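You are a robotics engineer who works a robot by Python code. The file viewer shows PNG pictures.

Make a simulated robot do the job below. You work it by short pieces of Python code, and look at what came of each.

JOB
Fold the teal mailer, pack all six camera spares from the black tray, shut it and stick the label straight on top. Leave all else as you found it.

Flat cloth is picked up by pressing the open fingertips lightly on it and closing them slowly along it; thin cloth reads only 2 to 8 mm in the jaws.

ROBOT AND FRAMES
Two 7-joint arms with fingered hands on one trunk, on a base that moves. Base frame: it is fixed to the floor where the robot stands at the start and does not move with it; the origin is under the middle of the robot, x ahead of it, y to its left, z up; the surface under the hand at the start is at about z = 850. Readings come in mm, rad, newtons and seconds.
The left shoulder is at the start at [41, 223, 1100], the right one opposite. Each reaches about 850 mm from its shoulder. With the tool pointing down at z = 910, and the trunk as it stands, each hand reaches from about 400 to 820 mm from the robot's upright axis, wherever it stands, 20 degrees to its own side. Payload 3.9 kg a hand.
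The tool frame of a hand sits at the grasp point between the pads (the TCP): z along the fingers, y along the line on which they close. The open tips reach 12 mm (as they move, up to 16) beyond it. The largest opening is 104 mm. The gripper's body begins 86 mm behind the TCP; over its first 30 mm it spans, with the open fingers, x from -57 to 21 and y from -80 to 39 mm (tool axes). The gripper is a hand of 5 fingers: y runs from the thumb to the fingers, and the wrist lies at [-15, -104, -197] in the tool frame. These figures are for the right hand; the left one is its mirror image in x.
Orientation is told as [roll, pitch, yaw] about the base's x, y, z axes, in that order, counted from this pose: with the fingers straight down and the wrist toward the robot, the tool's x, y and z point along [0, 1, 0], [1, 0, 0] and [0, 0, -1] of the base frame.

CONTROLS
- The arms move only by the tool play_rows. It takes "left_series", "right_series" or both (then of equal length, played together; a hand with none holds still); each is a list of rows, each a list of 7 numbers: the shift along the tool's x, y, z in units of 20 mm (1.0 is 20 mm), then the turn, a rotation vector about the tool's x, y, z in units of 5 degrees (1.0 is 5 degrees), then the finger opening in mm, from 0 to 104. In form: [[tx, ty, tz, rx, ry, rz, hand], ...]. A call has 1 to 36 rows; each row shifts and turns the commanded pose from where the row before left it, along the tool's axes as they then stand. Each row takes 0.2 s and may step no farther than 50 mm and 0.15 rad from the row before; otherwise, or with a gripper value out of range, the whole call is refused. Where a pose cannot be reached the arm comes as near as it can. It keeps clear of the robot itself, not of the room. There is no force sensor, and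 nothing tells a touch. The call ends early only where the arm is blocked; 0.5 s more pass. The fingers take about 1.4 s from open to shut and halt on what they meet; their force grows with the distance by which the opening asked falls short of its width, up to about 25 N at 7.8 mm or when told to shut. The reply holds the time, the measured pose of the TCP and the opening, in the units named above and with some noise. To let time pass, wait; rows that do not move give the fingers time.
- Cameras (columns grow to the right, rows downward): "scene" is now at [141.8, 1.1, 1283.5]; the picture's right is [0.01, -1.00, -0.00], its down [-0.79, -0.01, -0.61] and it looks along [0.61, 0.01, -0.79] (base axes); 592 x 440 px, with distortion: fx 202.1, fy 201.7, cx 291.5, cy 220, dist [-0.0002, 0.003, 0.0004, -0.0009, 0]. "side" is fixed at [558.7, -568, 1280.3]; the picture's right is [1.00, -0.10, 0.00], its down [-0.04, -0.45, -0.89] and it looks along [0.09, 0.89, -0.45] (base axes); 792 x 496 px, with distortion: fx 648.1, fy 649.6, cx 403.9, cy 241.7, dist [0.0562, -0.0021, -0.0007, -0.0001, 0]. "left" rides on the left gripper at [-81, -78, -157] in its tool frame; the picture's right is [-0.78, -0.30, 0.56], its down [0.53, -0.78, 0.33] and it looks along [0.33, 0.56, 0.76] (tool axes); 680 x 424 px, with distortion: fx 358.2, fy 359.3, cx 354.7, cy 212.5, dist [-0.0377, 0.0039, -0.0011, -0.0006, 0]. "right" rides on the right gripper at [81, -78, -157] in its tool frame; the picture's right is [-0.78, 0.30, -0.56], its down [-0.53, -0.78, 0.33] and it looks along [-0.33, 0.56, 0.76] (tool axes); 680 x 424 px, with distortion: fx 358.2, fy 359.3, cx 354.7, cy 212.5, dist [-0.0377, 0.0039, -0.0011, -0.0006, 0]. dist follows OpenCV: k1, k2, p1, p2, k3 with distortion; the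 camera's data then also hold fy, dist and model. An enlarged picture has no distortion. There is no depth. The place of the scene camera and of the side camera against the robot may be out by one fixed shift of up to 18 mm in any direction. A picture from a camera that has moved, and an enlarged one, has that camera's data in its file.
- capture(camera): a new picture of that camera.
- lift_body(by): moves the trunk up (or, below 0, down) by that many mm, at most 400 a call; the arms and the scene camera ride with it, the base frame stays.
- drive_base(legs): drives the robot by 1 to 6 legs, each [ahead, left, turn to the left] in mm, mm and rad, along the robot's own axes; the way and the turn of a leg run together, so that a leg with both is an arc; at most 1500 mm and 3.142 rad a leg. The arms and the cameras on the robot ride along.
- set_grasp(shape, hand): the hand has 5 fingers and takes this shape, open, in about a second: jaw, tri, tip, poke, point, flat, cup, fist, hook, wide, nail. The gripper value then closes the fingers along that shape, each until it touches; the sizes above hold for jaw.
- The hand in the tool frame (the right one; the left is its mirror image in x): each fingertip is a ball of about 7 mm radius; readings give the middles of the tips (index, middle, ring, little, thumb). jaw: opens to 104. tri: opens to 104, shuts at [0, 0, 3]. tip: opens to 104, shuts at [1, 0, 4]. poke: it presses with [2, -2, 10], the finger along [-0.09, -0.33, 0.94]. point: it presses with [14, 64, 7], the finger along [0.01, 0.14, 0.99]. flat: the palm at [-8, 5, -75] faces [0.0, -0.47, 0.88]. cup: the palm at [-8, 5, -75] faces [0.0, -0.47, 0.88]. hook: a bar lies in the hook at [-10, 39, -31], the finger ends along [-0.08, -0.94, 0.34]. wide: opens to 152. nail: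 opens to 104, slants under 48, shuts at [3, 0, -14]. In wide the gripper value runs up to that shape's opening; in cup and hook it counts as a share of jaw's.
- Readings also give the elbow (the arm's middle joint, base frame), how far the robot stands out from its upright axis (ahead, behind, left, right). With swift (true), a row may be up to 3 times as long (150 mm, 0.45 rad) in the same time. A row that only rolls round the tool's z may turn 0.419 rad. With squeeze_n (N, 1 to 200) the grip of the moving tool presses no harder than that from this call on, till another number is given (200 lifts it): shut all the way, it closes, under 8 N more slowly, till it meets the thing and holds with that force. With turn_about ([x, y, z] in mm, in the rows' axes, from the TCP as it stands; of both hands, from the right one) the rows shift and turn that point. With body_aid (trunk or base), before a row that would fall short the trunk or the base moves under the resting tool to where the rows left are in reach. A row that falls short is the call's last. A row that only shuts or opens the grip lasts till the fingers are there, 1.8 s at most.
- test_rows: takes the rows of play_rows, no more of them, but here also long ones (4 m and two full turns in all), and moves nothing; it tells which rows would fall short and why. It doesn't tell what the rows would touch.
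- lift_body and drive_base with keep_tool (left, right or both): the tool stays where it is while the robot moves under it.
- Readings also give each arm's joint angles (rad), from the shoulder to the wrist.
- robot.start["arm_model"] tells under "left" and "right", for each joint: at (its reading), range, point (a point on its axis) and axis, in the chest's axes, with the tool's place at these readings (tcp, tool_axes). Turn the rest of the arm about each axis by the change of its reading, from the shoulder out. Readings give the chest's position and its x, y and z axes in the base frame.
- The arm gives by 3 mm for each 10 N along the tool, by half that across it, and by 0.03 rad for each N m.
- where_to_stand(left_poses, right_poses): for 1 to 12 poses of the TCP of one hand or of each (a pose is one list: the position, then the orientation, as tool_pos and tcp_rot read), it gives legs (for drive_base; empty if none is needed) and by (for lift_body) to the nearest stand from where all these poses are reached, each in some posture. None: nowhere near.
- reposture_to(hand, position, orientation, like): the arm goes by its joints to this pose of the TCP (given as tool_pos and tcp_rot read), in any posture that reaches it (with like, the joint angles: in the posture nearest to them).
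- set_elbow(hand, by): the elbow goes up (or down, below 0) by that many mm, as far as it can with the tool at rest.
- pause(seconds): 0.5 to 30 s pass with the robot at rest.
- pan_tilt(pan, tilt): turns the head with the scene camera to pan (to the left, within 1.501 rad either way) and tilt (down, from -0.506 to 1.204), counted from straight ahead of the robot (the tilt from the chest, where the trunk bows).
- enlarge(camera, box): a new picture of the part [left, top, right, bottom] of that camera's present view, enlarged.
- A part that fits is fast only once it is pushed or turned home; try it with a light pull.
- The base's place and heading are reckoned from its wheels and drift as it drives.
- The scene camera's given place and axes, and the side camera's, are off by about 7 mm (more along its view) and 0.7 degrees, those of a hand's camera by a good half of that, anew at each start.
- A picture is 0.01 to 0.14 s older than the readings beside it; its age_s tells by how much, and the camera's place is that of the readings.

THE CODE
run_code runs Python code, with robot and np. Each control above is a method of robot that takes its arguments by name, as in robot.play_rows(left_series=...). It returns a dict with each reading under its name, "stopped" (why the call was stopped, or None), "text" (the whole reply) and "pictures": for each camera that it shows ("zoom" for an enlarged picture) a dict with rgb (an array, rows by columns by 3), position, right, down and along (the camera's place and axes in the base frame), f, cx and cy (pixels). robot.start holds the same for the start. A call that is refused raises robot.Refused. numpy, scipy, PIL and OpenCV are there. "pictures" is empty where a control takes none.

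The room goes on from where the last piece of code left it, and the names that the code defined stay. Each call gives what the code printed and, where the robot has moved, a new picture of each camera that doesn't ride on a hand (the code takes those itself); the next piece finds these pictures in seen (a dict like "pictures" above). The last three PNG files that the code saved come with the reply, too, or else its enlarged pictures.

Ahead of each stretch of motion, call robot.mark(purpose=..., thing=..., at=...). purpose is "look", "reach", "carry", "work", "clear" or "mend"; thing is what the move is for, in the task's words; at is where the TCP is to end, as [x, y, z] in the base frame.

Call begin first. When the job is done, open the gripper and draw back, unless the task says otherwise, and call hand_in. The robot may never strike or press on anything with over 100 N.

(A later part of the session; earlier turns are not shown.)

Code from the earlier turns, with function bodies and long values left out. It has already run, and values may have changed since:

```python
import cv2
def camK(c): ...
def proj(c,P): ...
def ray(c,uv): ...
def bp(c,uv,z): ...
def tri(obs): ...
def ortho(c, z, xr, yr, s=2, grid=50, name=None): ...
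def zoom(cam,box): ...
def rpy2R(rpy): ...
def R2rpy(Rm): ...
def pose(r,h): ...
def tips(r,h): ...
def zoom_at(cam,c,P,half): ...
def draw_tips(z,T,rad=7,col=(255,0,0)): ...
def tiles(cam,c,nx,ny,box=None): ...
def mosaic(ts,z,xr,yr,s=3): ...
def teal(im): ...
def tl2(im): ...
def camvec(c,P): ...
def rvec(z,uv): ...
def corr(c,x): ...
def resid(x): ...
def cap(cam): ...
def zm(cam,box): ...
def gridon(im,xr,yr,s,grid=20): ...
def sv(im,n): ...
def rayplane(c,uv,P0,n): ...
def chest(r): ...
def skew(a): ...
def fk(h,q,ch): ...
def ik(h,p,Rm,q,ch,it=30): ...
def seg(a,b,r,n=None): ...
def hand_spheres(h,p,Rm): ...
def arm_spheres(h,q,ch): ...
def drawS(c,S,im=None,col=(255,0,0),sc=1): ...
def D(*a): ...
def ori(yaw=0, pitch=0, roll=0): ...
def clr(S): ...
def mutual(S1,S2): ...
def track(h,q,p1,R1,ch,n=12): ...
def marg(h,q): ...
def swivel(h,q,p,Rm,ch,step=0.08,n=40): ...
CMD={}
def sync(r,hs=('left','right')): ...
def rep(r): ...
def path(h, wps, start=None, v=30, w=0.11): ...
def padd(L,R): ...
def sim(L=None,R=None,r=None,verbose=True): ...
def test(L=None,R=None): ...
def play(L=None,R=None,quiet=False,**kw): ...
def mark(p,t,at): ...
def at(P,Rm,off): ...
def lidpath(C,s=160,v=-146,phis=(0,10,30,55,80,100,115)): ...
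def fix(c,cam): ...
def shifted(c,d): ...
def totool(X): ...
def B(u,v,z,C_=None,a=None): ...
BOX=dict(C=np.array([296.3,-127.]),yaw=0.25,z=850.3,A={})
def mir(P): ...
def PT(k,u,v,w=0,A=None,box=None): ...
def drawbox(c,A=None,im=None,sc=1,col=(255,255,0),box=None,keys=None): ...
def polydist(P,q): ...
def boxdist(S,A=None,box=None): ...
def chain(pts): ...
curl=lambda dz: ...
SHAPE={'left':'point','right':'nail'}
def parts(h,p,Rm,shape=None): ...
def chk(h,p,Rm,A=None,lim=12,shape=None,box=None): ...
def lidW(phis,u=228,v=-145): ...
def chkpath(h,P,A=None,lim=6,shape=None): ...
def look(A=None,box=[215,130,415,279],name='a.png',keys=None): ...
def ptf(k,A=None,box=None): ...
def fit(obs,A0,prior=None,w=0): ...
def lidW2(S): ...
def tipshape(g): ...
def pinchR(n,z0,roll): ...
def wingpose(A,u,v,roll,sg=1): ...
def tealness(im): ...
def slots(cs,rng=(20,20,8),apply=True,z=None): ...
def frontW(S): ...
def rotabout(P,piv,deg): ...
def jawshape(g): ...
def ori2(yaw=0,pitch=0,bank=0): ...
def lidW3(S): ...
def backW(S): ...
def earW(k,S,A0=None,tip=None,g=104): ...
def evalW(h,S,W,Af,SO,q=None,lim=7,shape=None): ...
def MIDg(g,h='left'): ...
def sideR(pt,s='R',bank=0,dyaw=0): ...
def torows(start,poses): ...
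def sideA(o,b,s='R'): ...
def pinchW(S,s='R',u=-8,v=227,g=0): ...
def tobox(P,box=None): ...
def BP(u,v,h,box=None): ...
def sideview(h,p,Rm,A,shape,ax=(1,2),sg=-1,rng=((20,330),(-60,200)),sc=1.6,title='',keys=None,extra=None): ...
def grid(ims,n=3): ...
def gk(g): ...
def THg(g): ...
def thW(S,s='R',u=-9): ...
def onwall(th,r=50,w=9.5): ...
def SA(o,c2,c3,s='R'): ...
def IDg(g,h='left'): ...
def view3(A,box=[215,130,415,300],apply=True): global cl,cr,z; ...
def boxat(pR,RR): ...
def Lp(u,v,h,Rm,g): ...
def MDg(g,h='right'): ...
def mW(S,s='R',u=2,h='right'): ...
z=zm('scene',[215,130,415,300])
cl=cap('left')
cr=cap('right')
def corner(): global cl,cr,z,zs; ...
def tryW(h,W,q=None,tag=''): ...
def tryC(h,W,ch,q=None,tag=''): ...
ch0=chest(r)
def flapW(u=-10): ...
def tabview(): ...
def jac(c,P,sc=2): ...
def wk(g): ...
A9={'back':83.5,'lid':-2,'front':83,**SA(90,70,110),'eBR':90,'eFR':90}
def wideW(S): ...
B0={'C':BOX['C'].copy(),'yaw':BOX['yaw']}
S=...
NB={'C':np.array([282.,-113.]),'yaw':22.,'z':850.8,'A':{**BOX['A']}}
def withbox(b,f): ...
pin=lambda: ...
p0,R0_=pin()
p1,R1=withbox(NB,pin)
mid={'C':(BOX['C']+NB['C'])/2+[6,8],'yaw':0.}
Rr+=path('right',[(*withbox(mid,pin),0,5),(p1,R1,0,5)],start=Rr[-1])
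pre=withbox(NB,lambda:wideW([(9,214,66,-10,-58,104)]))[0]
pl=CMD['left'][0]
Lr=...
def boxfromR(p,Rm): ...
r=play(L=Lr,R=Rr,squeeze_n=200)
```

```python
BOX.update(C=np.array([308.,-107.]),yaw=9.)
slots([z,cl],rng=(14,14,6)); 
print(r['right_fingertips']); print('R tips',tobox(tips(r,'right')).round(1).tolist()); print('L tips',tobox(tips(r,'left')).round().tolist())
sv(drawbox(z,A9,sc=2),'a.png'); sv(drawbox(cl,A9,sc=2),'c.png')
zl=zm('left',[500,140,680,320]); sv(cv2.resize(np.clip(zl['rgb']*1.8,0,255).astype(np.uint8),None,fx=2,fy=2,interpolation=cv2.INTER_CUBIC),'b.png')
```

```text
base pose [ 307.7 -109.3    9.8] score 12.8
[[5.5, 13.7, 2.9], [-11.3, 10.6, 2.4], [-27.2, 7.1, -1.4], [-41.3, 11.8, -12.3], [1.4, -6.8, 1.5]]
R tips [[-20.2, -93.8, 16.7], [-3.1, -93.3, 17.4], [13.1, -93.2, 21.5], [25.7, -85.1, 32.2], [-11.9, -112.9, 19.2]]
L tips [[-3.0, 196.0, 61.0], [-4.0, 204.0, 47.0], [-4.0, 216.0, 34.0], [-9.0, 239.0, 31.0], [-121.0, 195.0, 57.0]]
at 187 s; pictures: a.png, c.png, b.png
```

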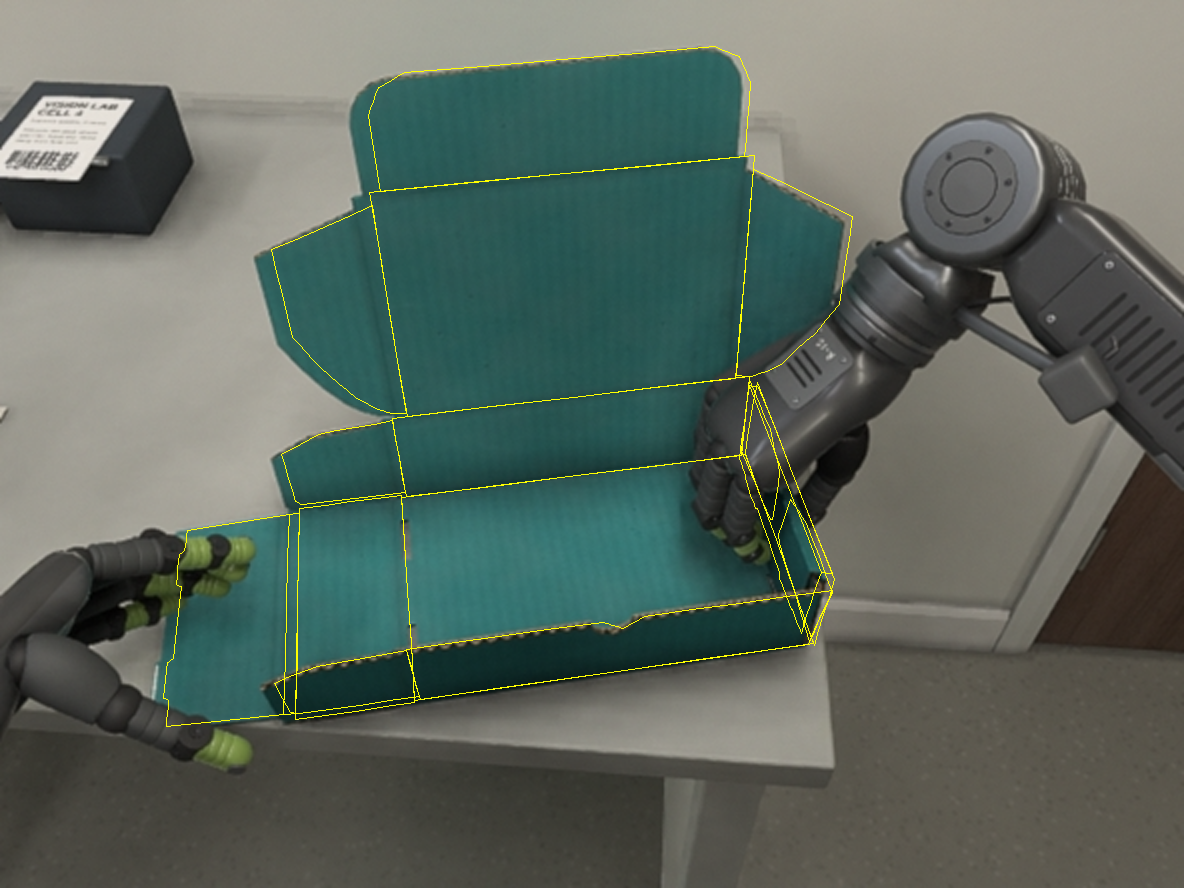

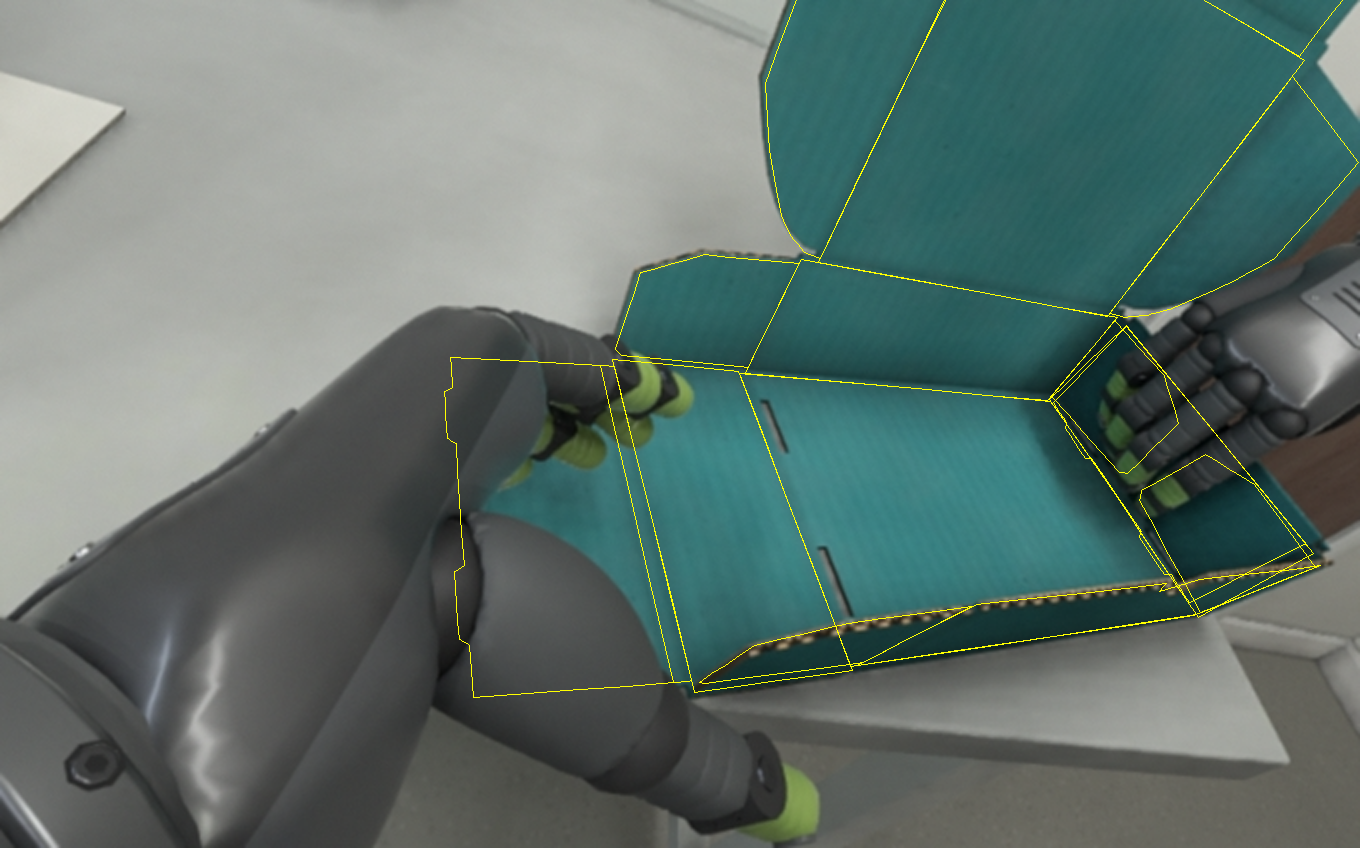

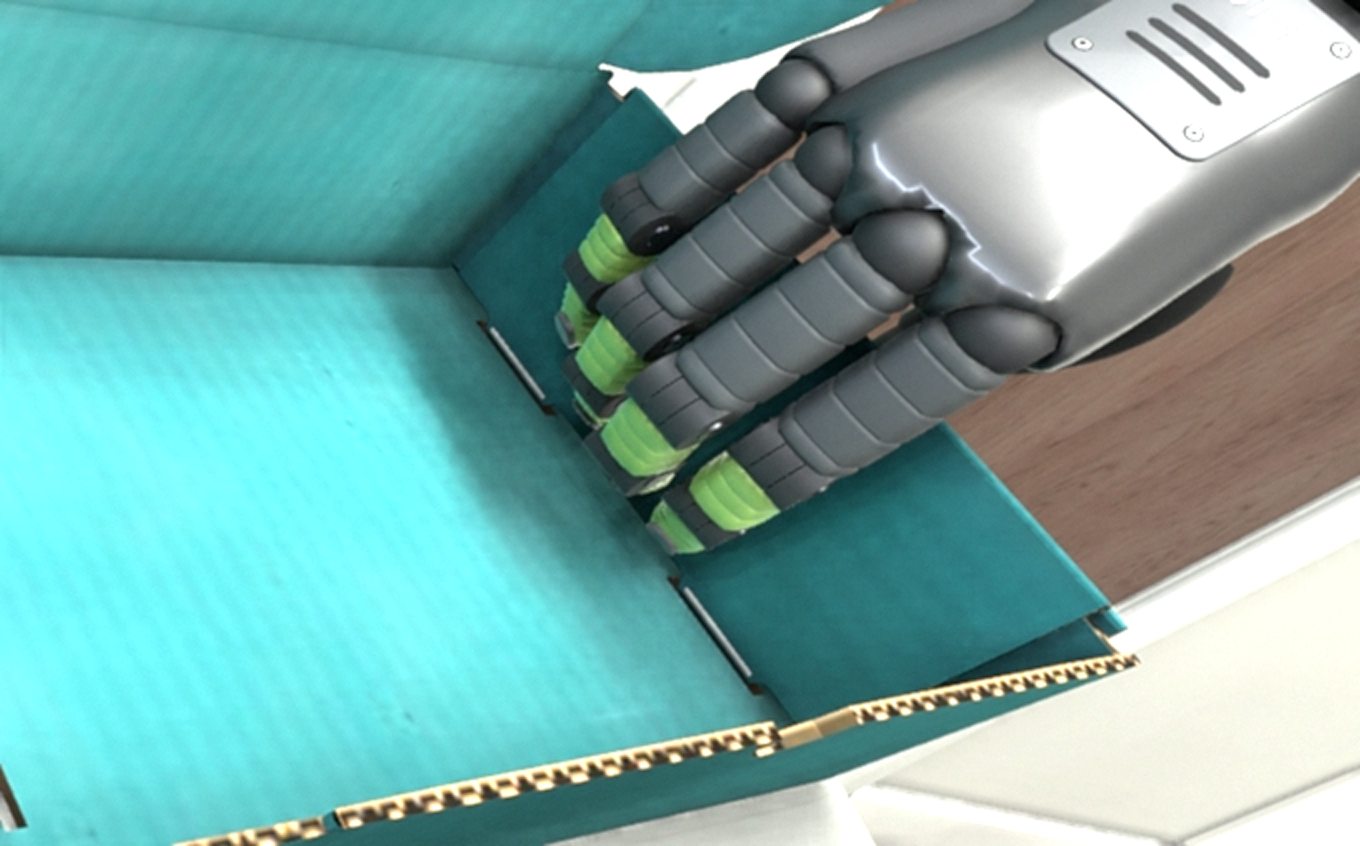

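```python
obs=[(z,2,[('iL',68,247,178,531),('eFL',-120.5,179,262,686),('eBL',120.5,179,273,457),('oR',-75,-177.7,833,579),('oR',-75,-113.3,808,641),('lid',282.5,101.3,353,198),('lid',282.5,-101.3,746,156)]),
     (cl,2,[('eBL',120.5,179,635,271),('base',54,106.65,766,402),('base',24,106.65,785,451),('base',-24,106.65,823,549),('base',-54,106.65,850,614),('eFL',-133,155,750,653)])]
Af=fit(obs,{'dx':0,'dy':0,'dz':0,'dyaw':0,'tx':0,'ty':0,'front':83,'back':83.5,'lid':-2,'oR':90},prior={'dz':2,'tx':1,'ty':1})
BOX.update(C=BOX['C']+[Af['dx'],Af['dy']],yaw=BOX['yaw']+Af['dyaw']); print(BOX['C'],BOX['yaw'])
mark('reach','front and back walls of the mailer',CMD['left'][0])
r=robot.set_grasp(shape='wide',hand='left'); CMD['left'][2]=152.; SHAPE['left']='w152'; rep(r); print(r['left_fingertips'])
```

```text
{'dx': -3.9, 'dy': 3.4, 'dz': 7.2, 'dyaw': -0.2, 'tx': -1.0, 'ty': -0.1, 'front': 78.4, 'back': 86.8, 'lid': -2.4, 'oR': 88.4} rms 5.32 max 26.4
[ 303.776 -105.924] 9.571428571428575
t 187.8 stopped None
  left [212.2  76.2 908.8] err [ 0.7 -1.6 -1.1] [ 0.1 -0.2  0.2] g 151.6 q [0.22, 1.35, -0.77, 2.29, 0.05, -0.3, 2.26] clr (151, 612, 49)
  right [ 313.9 -215.8  871. ] err [-0.4  1.2 -0.8] [-0.  -0.2 -0.2] g 9.9 q [1.02, 0.45, -0.85, 1.33, 1.52, -1.64, -1.26] clr (482, 387, 82)
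[[-5.9, 81.5, -14.2], [10.7, 81.5, -13.1], [28.4, 81.7, -14.5], [44.2, 73.9, -32.1], [1.1, -82.5, -13.5]]
at 188 s; pictures: scene, side
```

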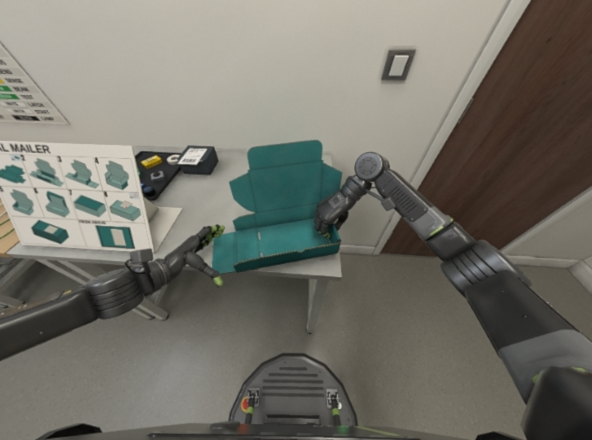

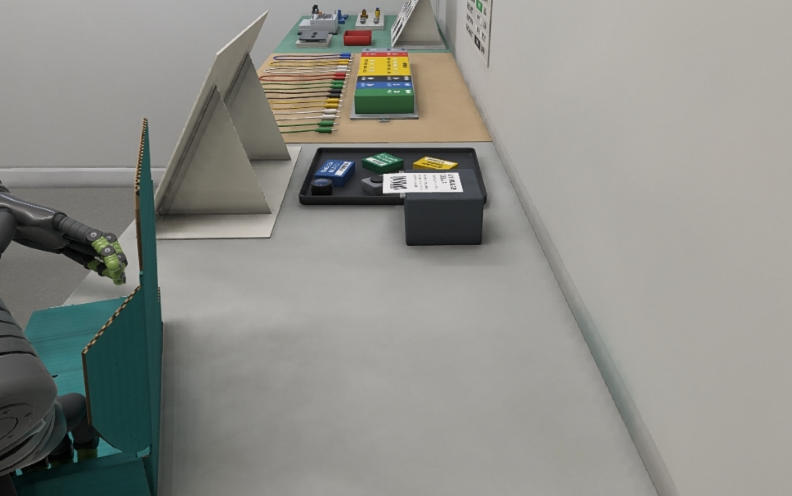

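```python
BOX.update(C=np.array([300.,-107.]),yaw=13.)
z=zm('scene',[195,130,395,300]); cl=cap('left'); slots([z,cl],rng=(14,14,6))
print('R tips',tobox(tips(r,'right')).round(1).tolist()); print('L tips',tobox(tips(r,'left')).round().tolist())
sv(drawbox(z,A9,sc=2),'a.png'); sv(drawbox(cl,A9,sc=2),'c.png')
```

```text
base pose [ 302.8 -110.3   12.3] score 13.3
R tips [[-19.8, -94.6, 16.5], [-2.2, -93.3, 17.3], [14.0, -93.0, 21.1], [27.0, -86.4, 32.0], [-11.9, -112.5, 19.1]]
L tips [[33.0, 210.0, 71.0], [33.0, 218.0, 56.0], [33.0, 229.0, 42.0], [25.0, 252.0, 38.0], [-131.0, 214.0, 64.0]]
at 188 s; pictures: a.png, c.png
```

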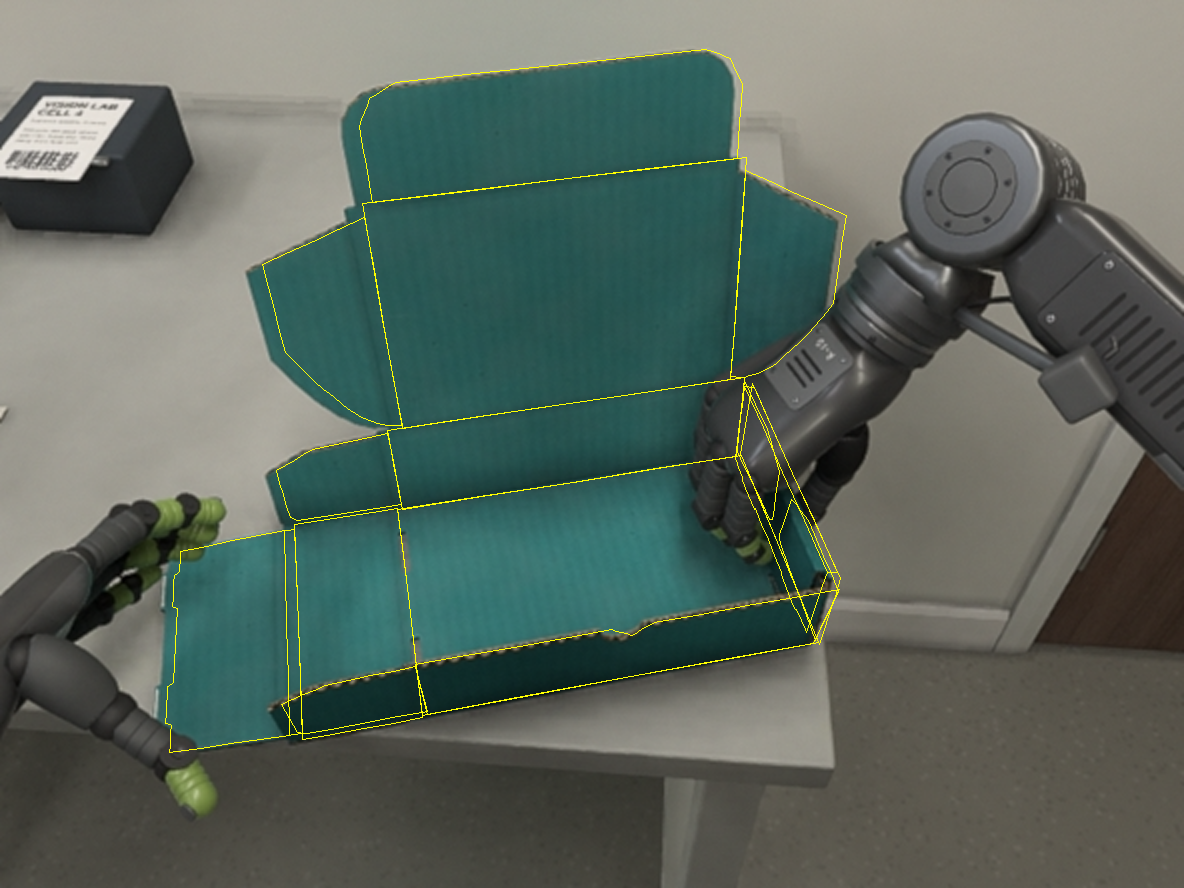

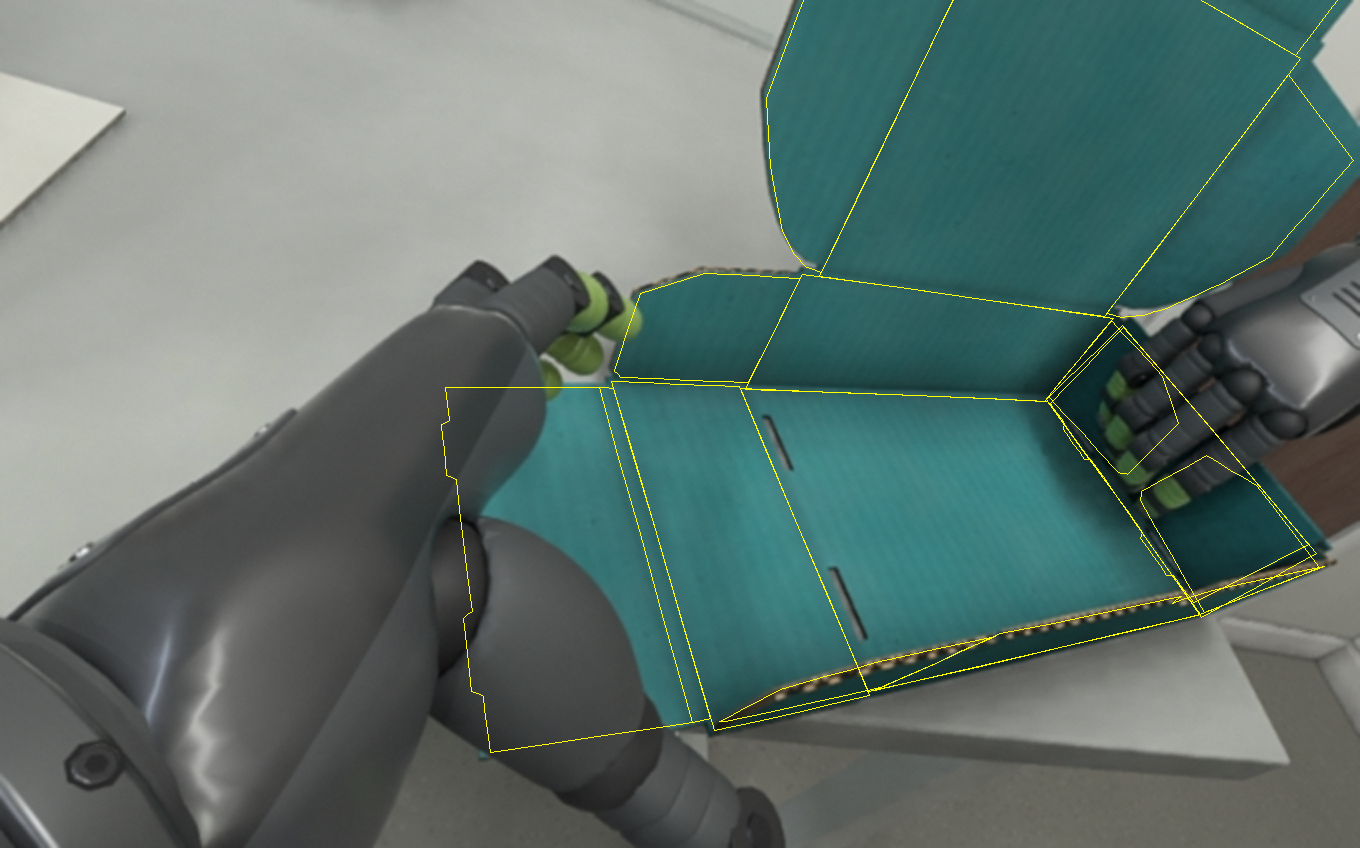

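```python
BOX.update(C=np.array([302.,-107.8]),yaw=12.5)
def wideW(S): return [(at(BP(u,v,h),ori2(BOX['yaw']+yw,0,bk),[0,-0.5,-13.5]),ori2(BOX['yaw']+yw,0,bk),g,*n) for u,v,h,yw,bk,g,*n in S]
S=[(-22,190,50,9,-60,152,3),(2,180,46,12,-60,152,2),(12,177,46,9,-60,152,1.5),(12,160,46,1,-60,152,2.5)]
W=wideW(S); Lr=path('left',W); Rr=path('right',[(CMD['right'][0]+[0,0,-6],None,0,2)])
sim(L=Lr,R=Rr)
for p,Rm,gg in Lr: print([tobox(p+Rm@np.array(t))[0].round().tolist() for t in ([1,-82.5,-13.5],[-6,81.5,-14],[11,81.5,-13],[44,74,-32])])
mark('reach','front and back walls of the mailer',W[-1][0])
r=play(L=Lr,R=Rr)
view3(A9,box=[195,130,395,300],apply=False)
```

```text
sim rows 9 card,wall,table,jointmargin,err {'left': [142.0, 540.0, 26.0, 0.24, 0.0], 'right': [481.0, 384.0, 74.0, 0.37, 0.1]} mutual 266
[[-124.0, 203.0, 60.0], [40.0, 207.0, 66.0], [39.0, 215.0, 51.0], [30.0, 248.0, 33.0]]
[[-114.0, 189.0, 54.0], [49.0, 203.0, 60.0], [48.0, 211.0, 45.0], [37.0, 243.0, 26.0]]
[[-103.0, 178.0, 49.0], [59.0, 200.0, 55.0], [58.0, 208.0, 40.0], [46.0, 239.0, 21.0]]
[[-90.0, 169.0, 46.0], [72.0, 197.0, 53.0], [70.0, 205.0, 38.0], [56.0, 236.0, 18.0]]
[[-78.0, 163.0, 45.0], [83.0, 195.0, 51.0], [81.0, 202.0, 36.0], [67.0, 233.0, 17.0]]
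[[-71.0, 164.0, 45.0], [91.0, 190.0, 51.0], [90.0, 197.0, 36.0], [76.0, 229.0, 17.0]]
[[-69.0, 165.0, 45.0], [94.0, 183.0, 51.0], [93.0, 191.0, 36.0], [82.0, 222.0, 17.0]]
[[-69.0, 162.0, 45.0], [95.0, 169.0, 51.0], [94.0, 177.0, 36.0], [85.0, 209.0, 17.0]]
[[-70.0, 159.0, 45.0], [94.0, 159.0, 51.0], [94.0, 166.0, 36.0], [86.0, 199.0, 17.0]]
t 190.2 stopped None
  left [282.3  38.8 889.4] err [-0.  -1.  -0.6] [0.  0.  0.3] g 151.7 q [0.54, 1.1, -1.0, 2.08, 0.22, -0.37, 2.08] clr (145, 541, 26)
  right [ 313.2 -216.1  869.8] err [-1.1  0.9  4. ] [ 0.1 -0.4 -0.1] g 10.6 q [1.02, 0.45, -0.85, 1.33, 1.52, -1.64, -1.26] clr (480, 387, 80)
base pose [ 301.9 -105.9   11.4] score 19.8
R tips [[-21.0, -97.0, 15.0], [-3.0, -96.0, 16.0], [13.0, -97.0, 20.0], [26.0, -89.0, 31.0], [-13.0, -115.0, 18.0]]
L tips [[96.0, 158.0, 51.0], [95.0, 166.0, 36.0], [95.0, 178.0, 23.0], [89.0, 203.0, 18.0], [-71.0, 159.0, 47.0]]
at 190 s; pictures: scene, side, a.png, b.png, c.png
```

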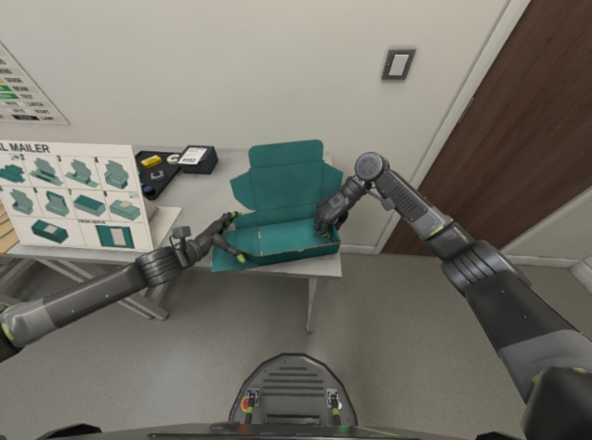

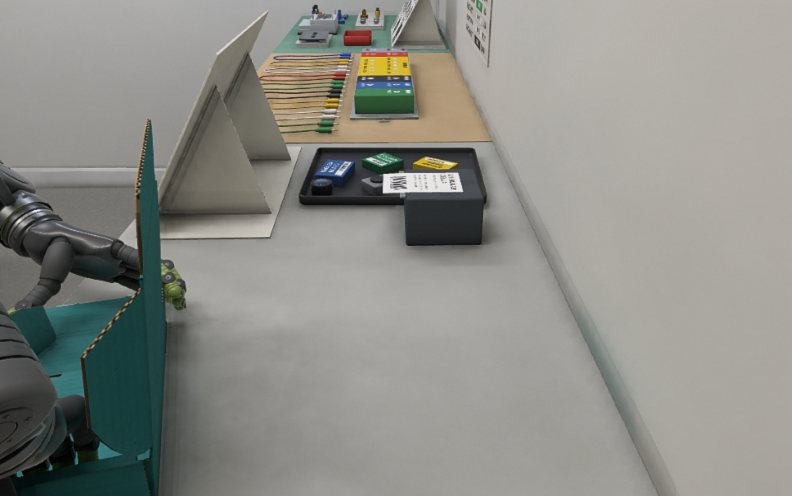

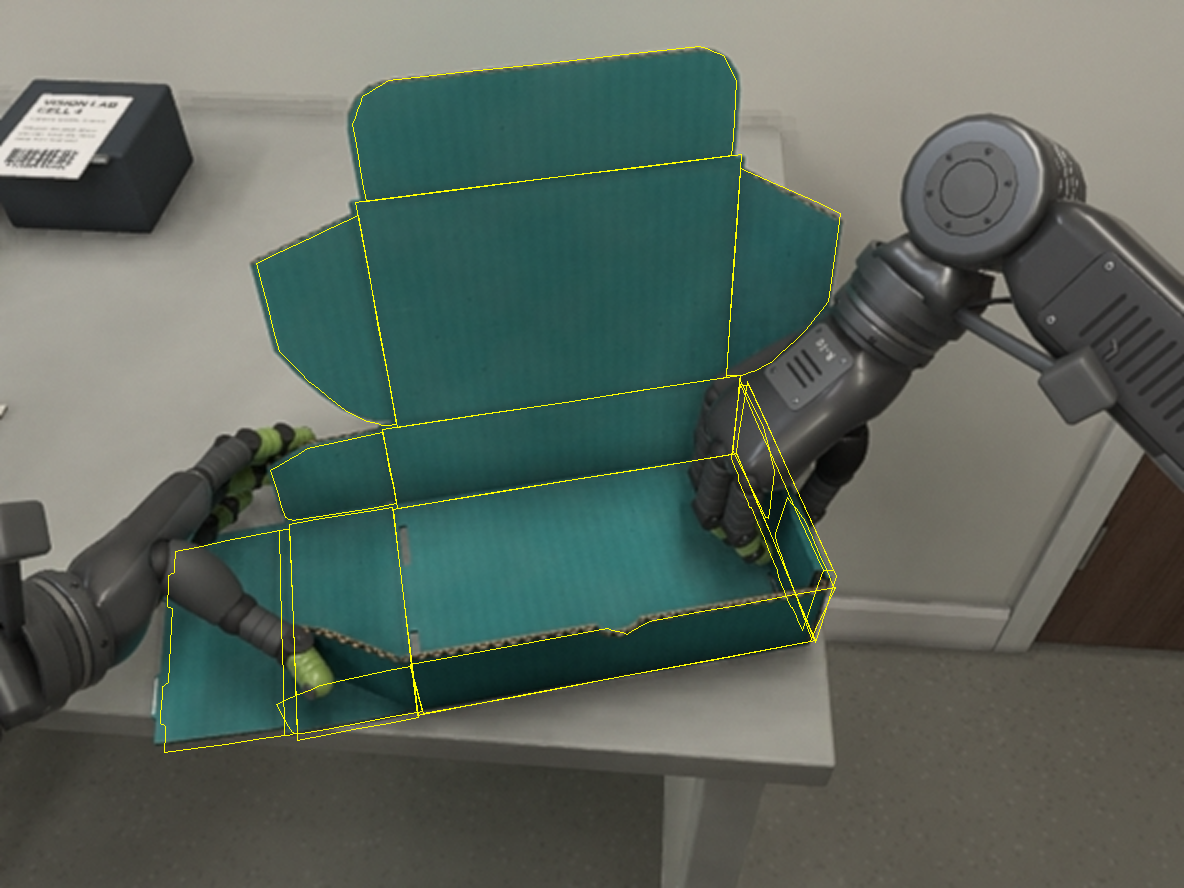

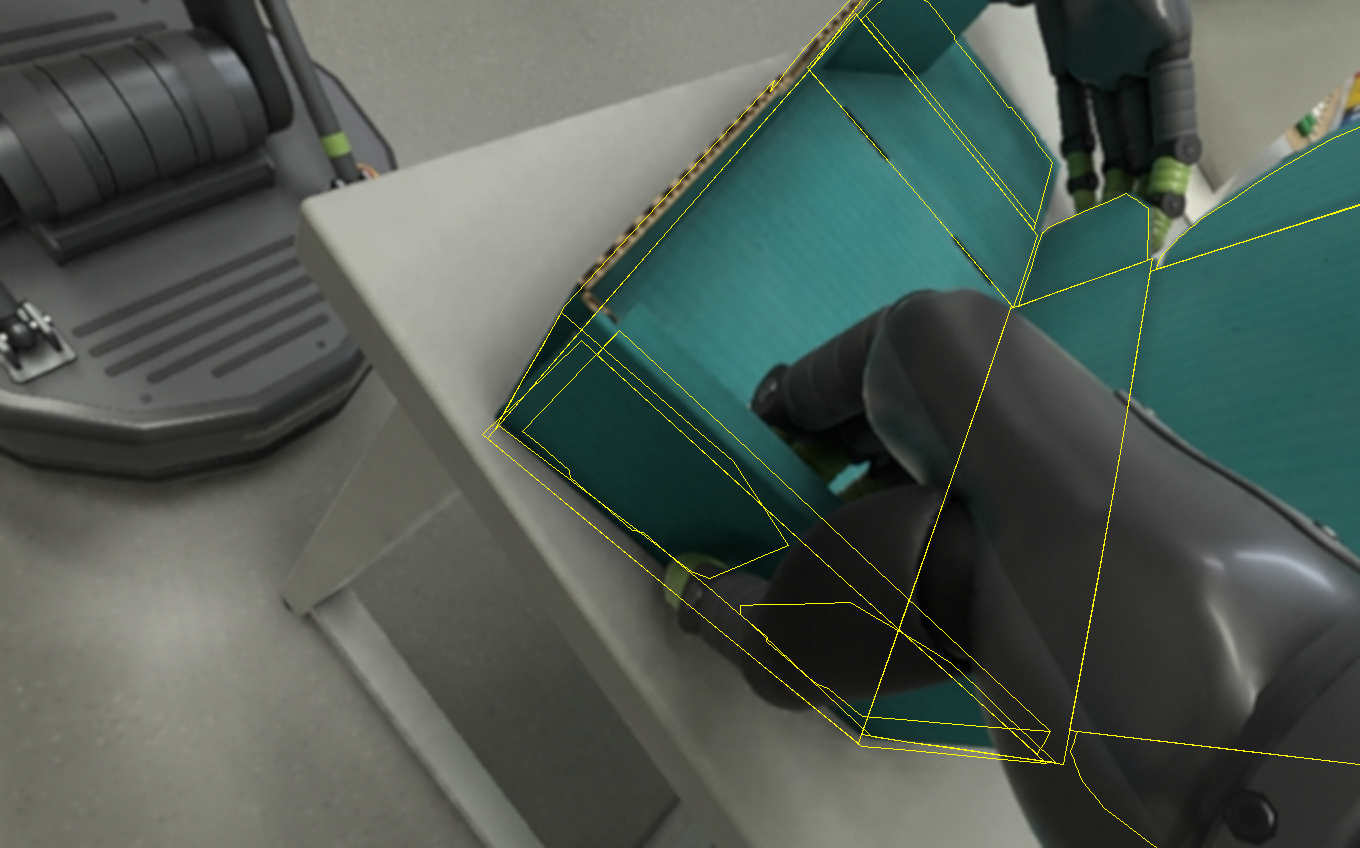

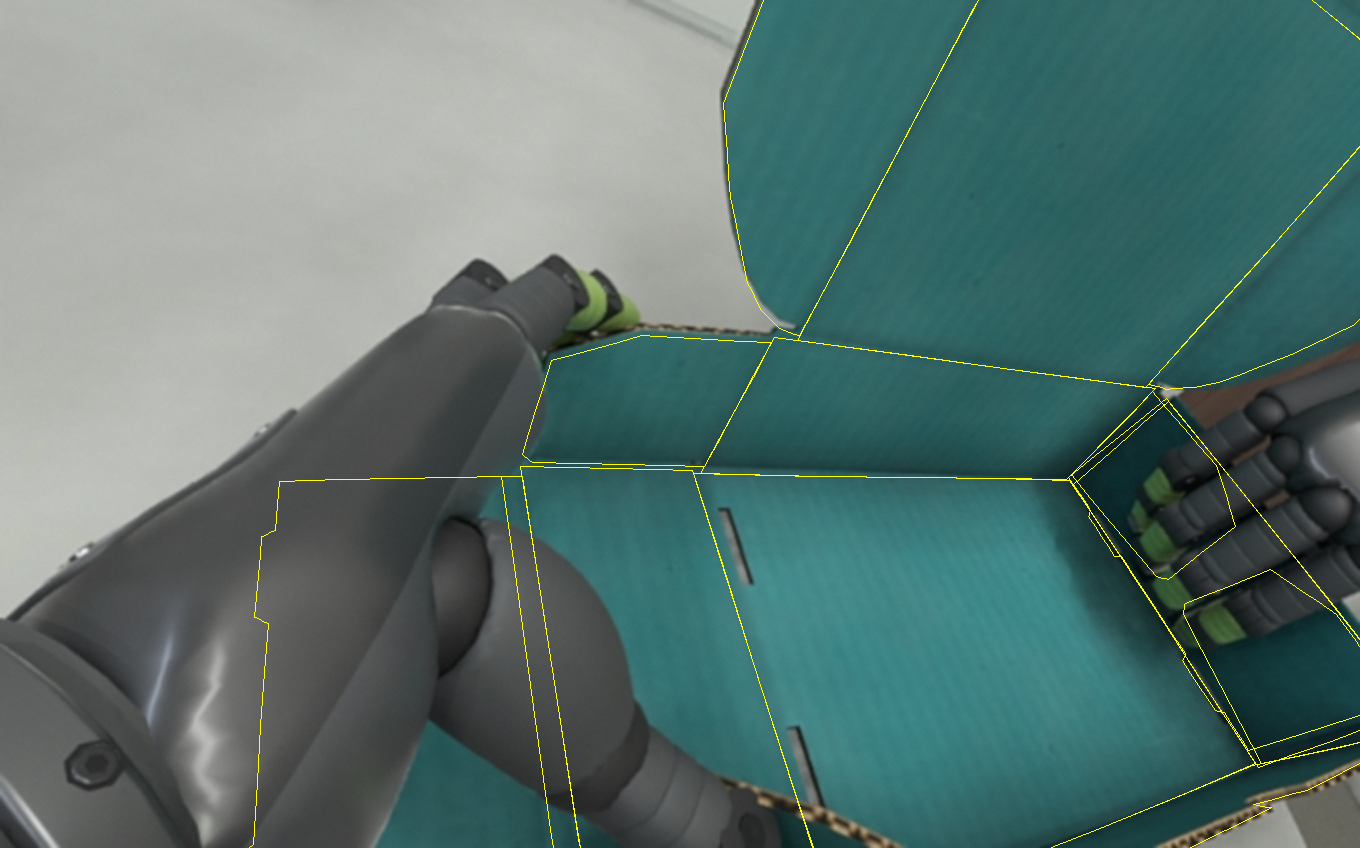

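```python
BOX.update(C=np.array([301.9,-105.9]),yaw=11.4)
S=[(2,138,46,0,-60,152,2),(0,120,46,0,-60,152,2),(0,109,46,0,-60,152,2),(0,109,46,0,-60,152,1)]
W=wideW(S); Lr=path('left',W); Rr=path('right',[(CMD['right'][0]+[0,0,2],None,0,2)])
sim(L=Lr,R=Rr)
mark('work','press the front and back walls of the mailer upright',W[-1][0])
r=play(L=Lr,R=Rr)
print(r['left_fingertips'])
A9={**A9,'front':90,'back':90,'eFL':25,'eBL':25}
view3(A9,box=[195,130,395,300],apply=False)
zl=zm('left',[520,170,680,350]); sv(cv2.resize(np.clip(zl['rgb']*1.8,0,255).astype(np.uint8),None,fx=2,fy=2,interpolation=cv2.INTER_CUBIC),'c.png')
```

```text
sim rows 7 card,wall,table,jointmargin,err {'left': [145.0, 534.0, 26.0, 0.44, 0.0], 'right': [481.0, 384.0, 75.0, 0.37, 0.1]} mutual 216
t 192.1 stopped None
  left [282.9  -9.2 889.1] err [-0.3  1.2 -0.9] [-0.1  0.2 -0.4] g 151.5 q [0.62, 0.98, -1.08, 2.07, 0.22, -0.44, 2.05] clr (166, 534, 26)
  right [ 314.5 -219.1  870.7] err [ 0.2 -2.1  2.9] [-0.3 -0.  -0.2] g 9.5 q [1.02, 0.45, -0.86, 1.31, 1.52, -1.65, -1.27] clr (482, 384, 79)
[[-5.4, 83.4, -15.2], [10.9, 83.1, -13.0], [27.2, 83.9, -15.9], [45.3, 77.1, -37.0], [1.5, -84.5, -16.9]]
base pose [ 296.4 -111.4   11. ] score 14.1
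R tips [[-18.0, -103.0, 18.0], [-0.0, -102.0, 18.0], [16.0, -102.0, 21.0], [28.0, -94.0, 31.0], [-9.0, -123.0, 19.0]]
L tips [[84.0, 108.0, 50.0], [84.0, 115.0, 35.0], [85.0, 125.0, 22.0], [78.0, 153.0, 17.0], [-84.0, 115.0, 46.0]]
at 192 s; pictures: scene, side, a.png, b.png, c.png
```

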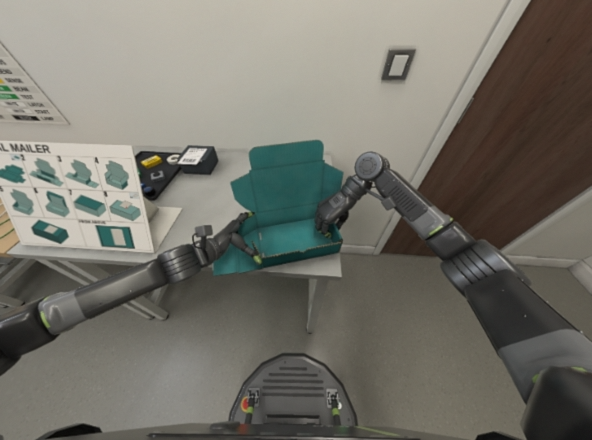

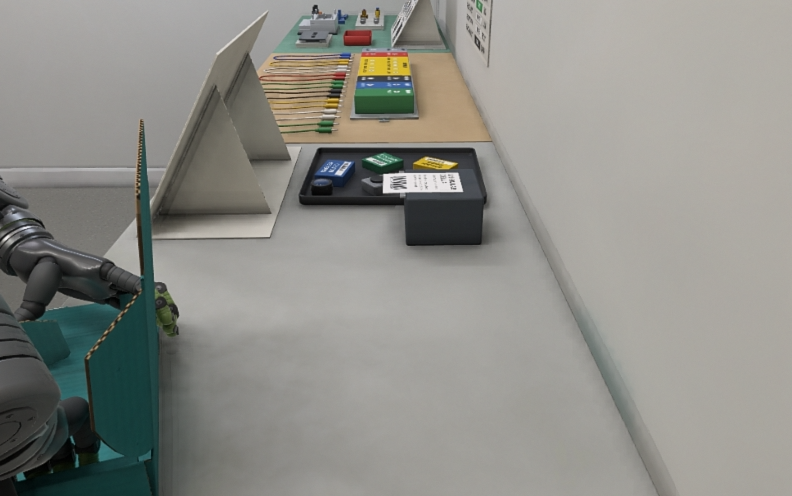

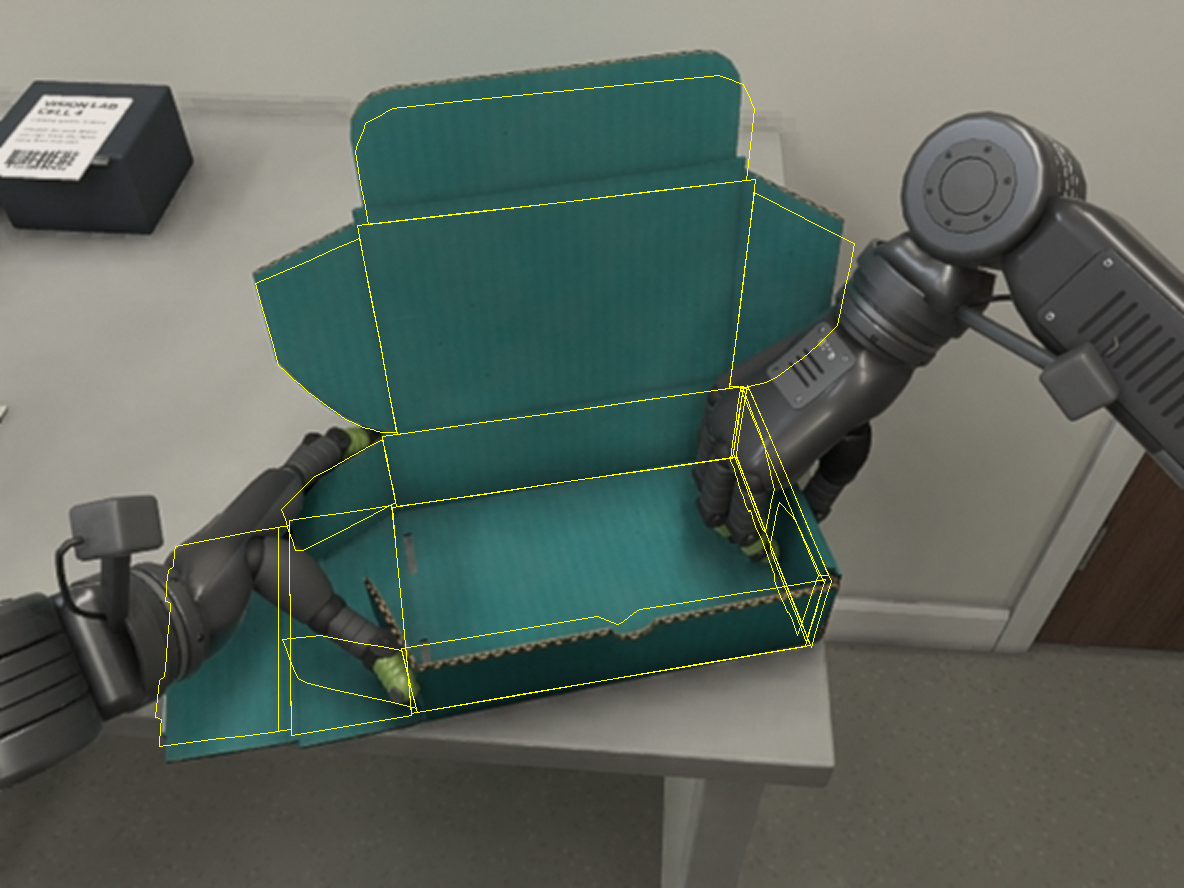

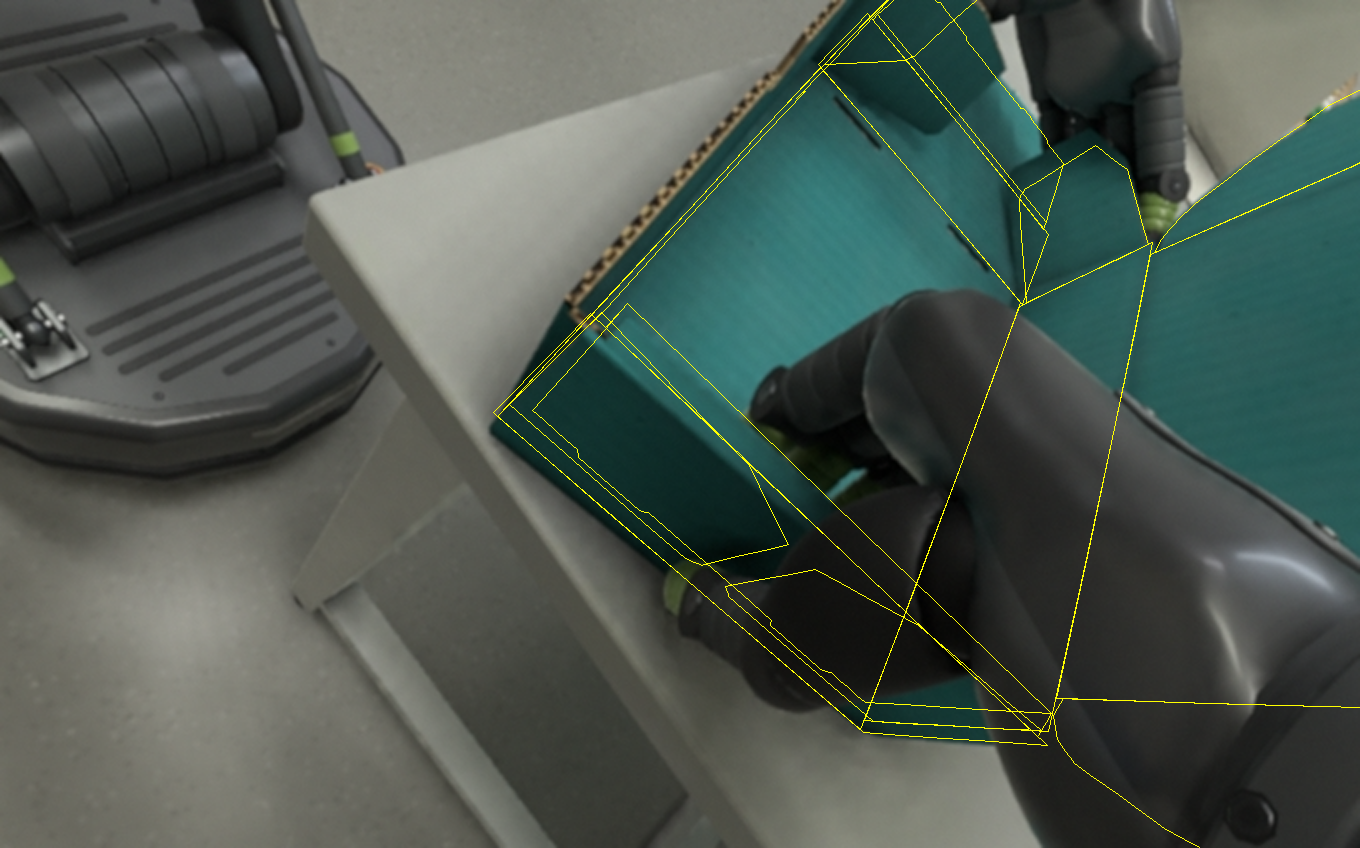

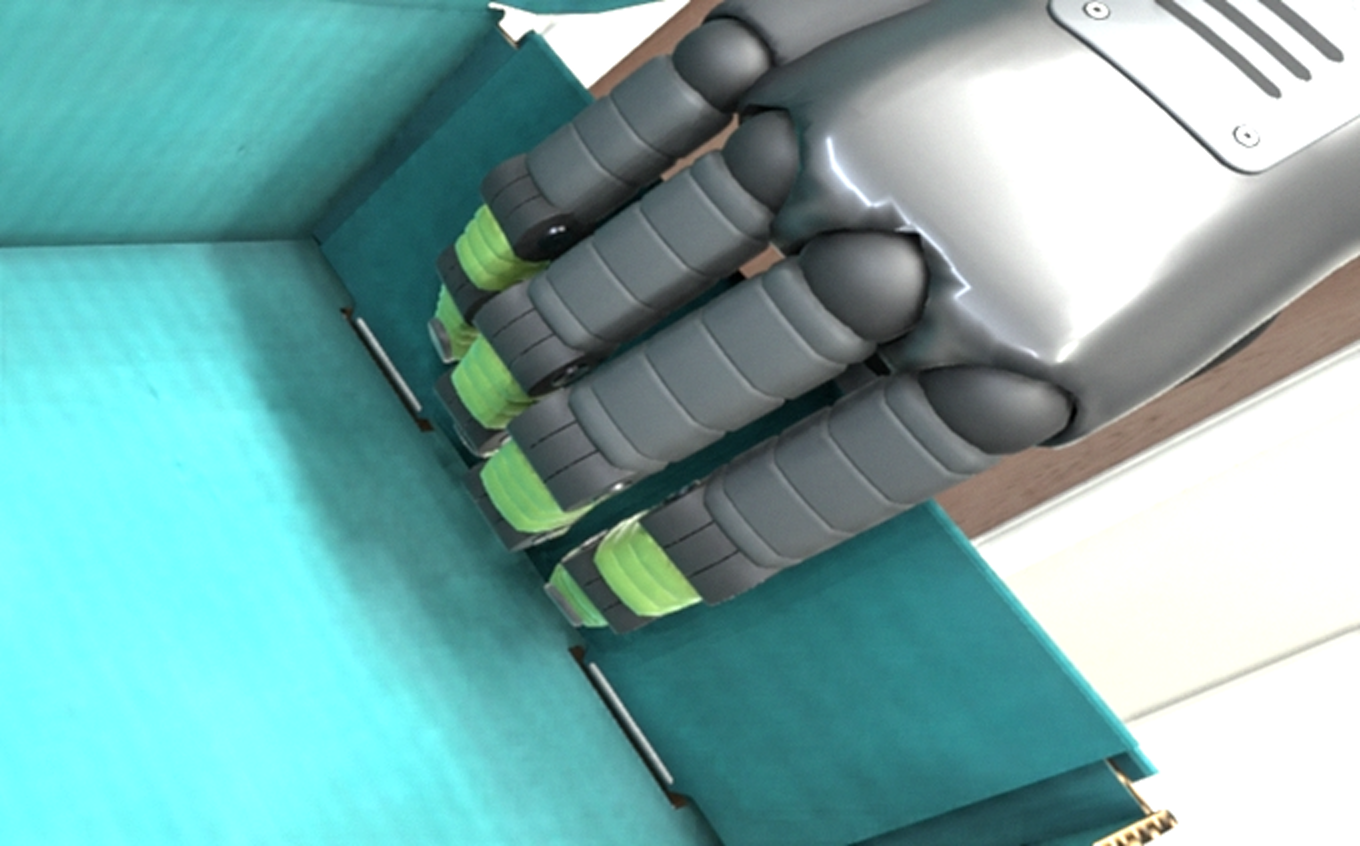

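```python
slots([z,cl,cr],rng=(10,10,4))
Rm=ptf('base')[0]
pa,_=pose(r,'right'); p1=np.r_[(CMD['right'][0]+Rm@[0,4,0])[:2],pa[2]+0.5]
CMD['right'][2]=10
Rr=path('right',[(p1,None,17,2),(None,None,17,1)])
mark('work','ease the right side wall so the front and back walls can be set upright',p1)
r=play(R=Rr)
print(tobox(CMD['left'][0]).round(1))
pl=CMD['left'][0]+Rm@[-3,0,0]
Lr=path('left',[(pl,None,138,3),(None,None,138,2)])
mark('work','press the front and back walls of the mailer upright',pl)
r=play(L=Lr,squeeze_n=8)
print(r['left_fingertips'])
A9={**A9,'front':90,'back':90,'eFL':70,'eBL':35}
view3(A9,box=[195,130,395,300],apply=True)
zl=zm('left',[520,170,680,350]); sv(cv2.resize(np.clip(zl['rgb']*1.8,0,255).astype(np.uint8),None,fx=2,fy=2,interpolation=cv2.INTER_CUBIC),'c.png')
```

```text
base pose [ 296.4 -111.4   11. ] score 14.1
t 193.3 stopped None
  left [282.4 -10.8 888.1] err [-0.8 -0.4 -1.9] [-0.2  0.1 -0.2] g 151.6 q [0.61, 0.98, -1.07, 2.07, 0.21, -0.45, 2.05] clr (170, 535, 27)
  right [ 315.2 -215.7  871.1] err [ 1.7 -2.7 -0.1] [-0.2 -0.1  0.1] g 18.7 q [1.02, 0.45, -0.86, 1.32, 1.52, -1.65, -1.26] clr (479, 386, 80)
[[  6.2 101.7  39.2]]
t 194.8 stopped None
  left [280.3 -11.1 888.4] err [ 0.1 -0.1 -1.6] [-0.3  0.2 -0.2] g 147.5 q [0.6, 0.98, -1.07, 2.08, 0.21, -0.45, 2.06] clr (171, 539, 26)
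  right [ 315.3 -216.8  870.7] err [ 1.8 -3.8 -0.5] [-0.4  0.   0.1] g 17.4 q [1.02, 0.45, -0.86, 1.32, 1.51, -1.65, -1.26] clr (480, 386, 80)
[[-4.9, 81.0, -12.9], [10.7, 79.8, -10.6], [28.2, 75.8, -9.7], [44.3, 72.3, -31.1], [2.0, -81.7, -14.3]]
base pose [ 300.4 -111.1   14.1] score 25.2
R tips [[-18.0, -93.0, 17.0], [-1.0, -93.0, 16.0], [14.0, -93.0, 21.0], [29.0, -85.0, 31.0], [-8.0, -120.0, 19.0]]
L tips [[86.0, 106.0, 48.0], [85.0, 112.0, 33.0], [82.0, 120.0, 18.0], [79.0, 147.0, 14.0], [-76.0, 119.0, 43.0]]
at 195 s; pictures: scene, side, a.png, b.png, c.png
```

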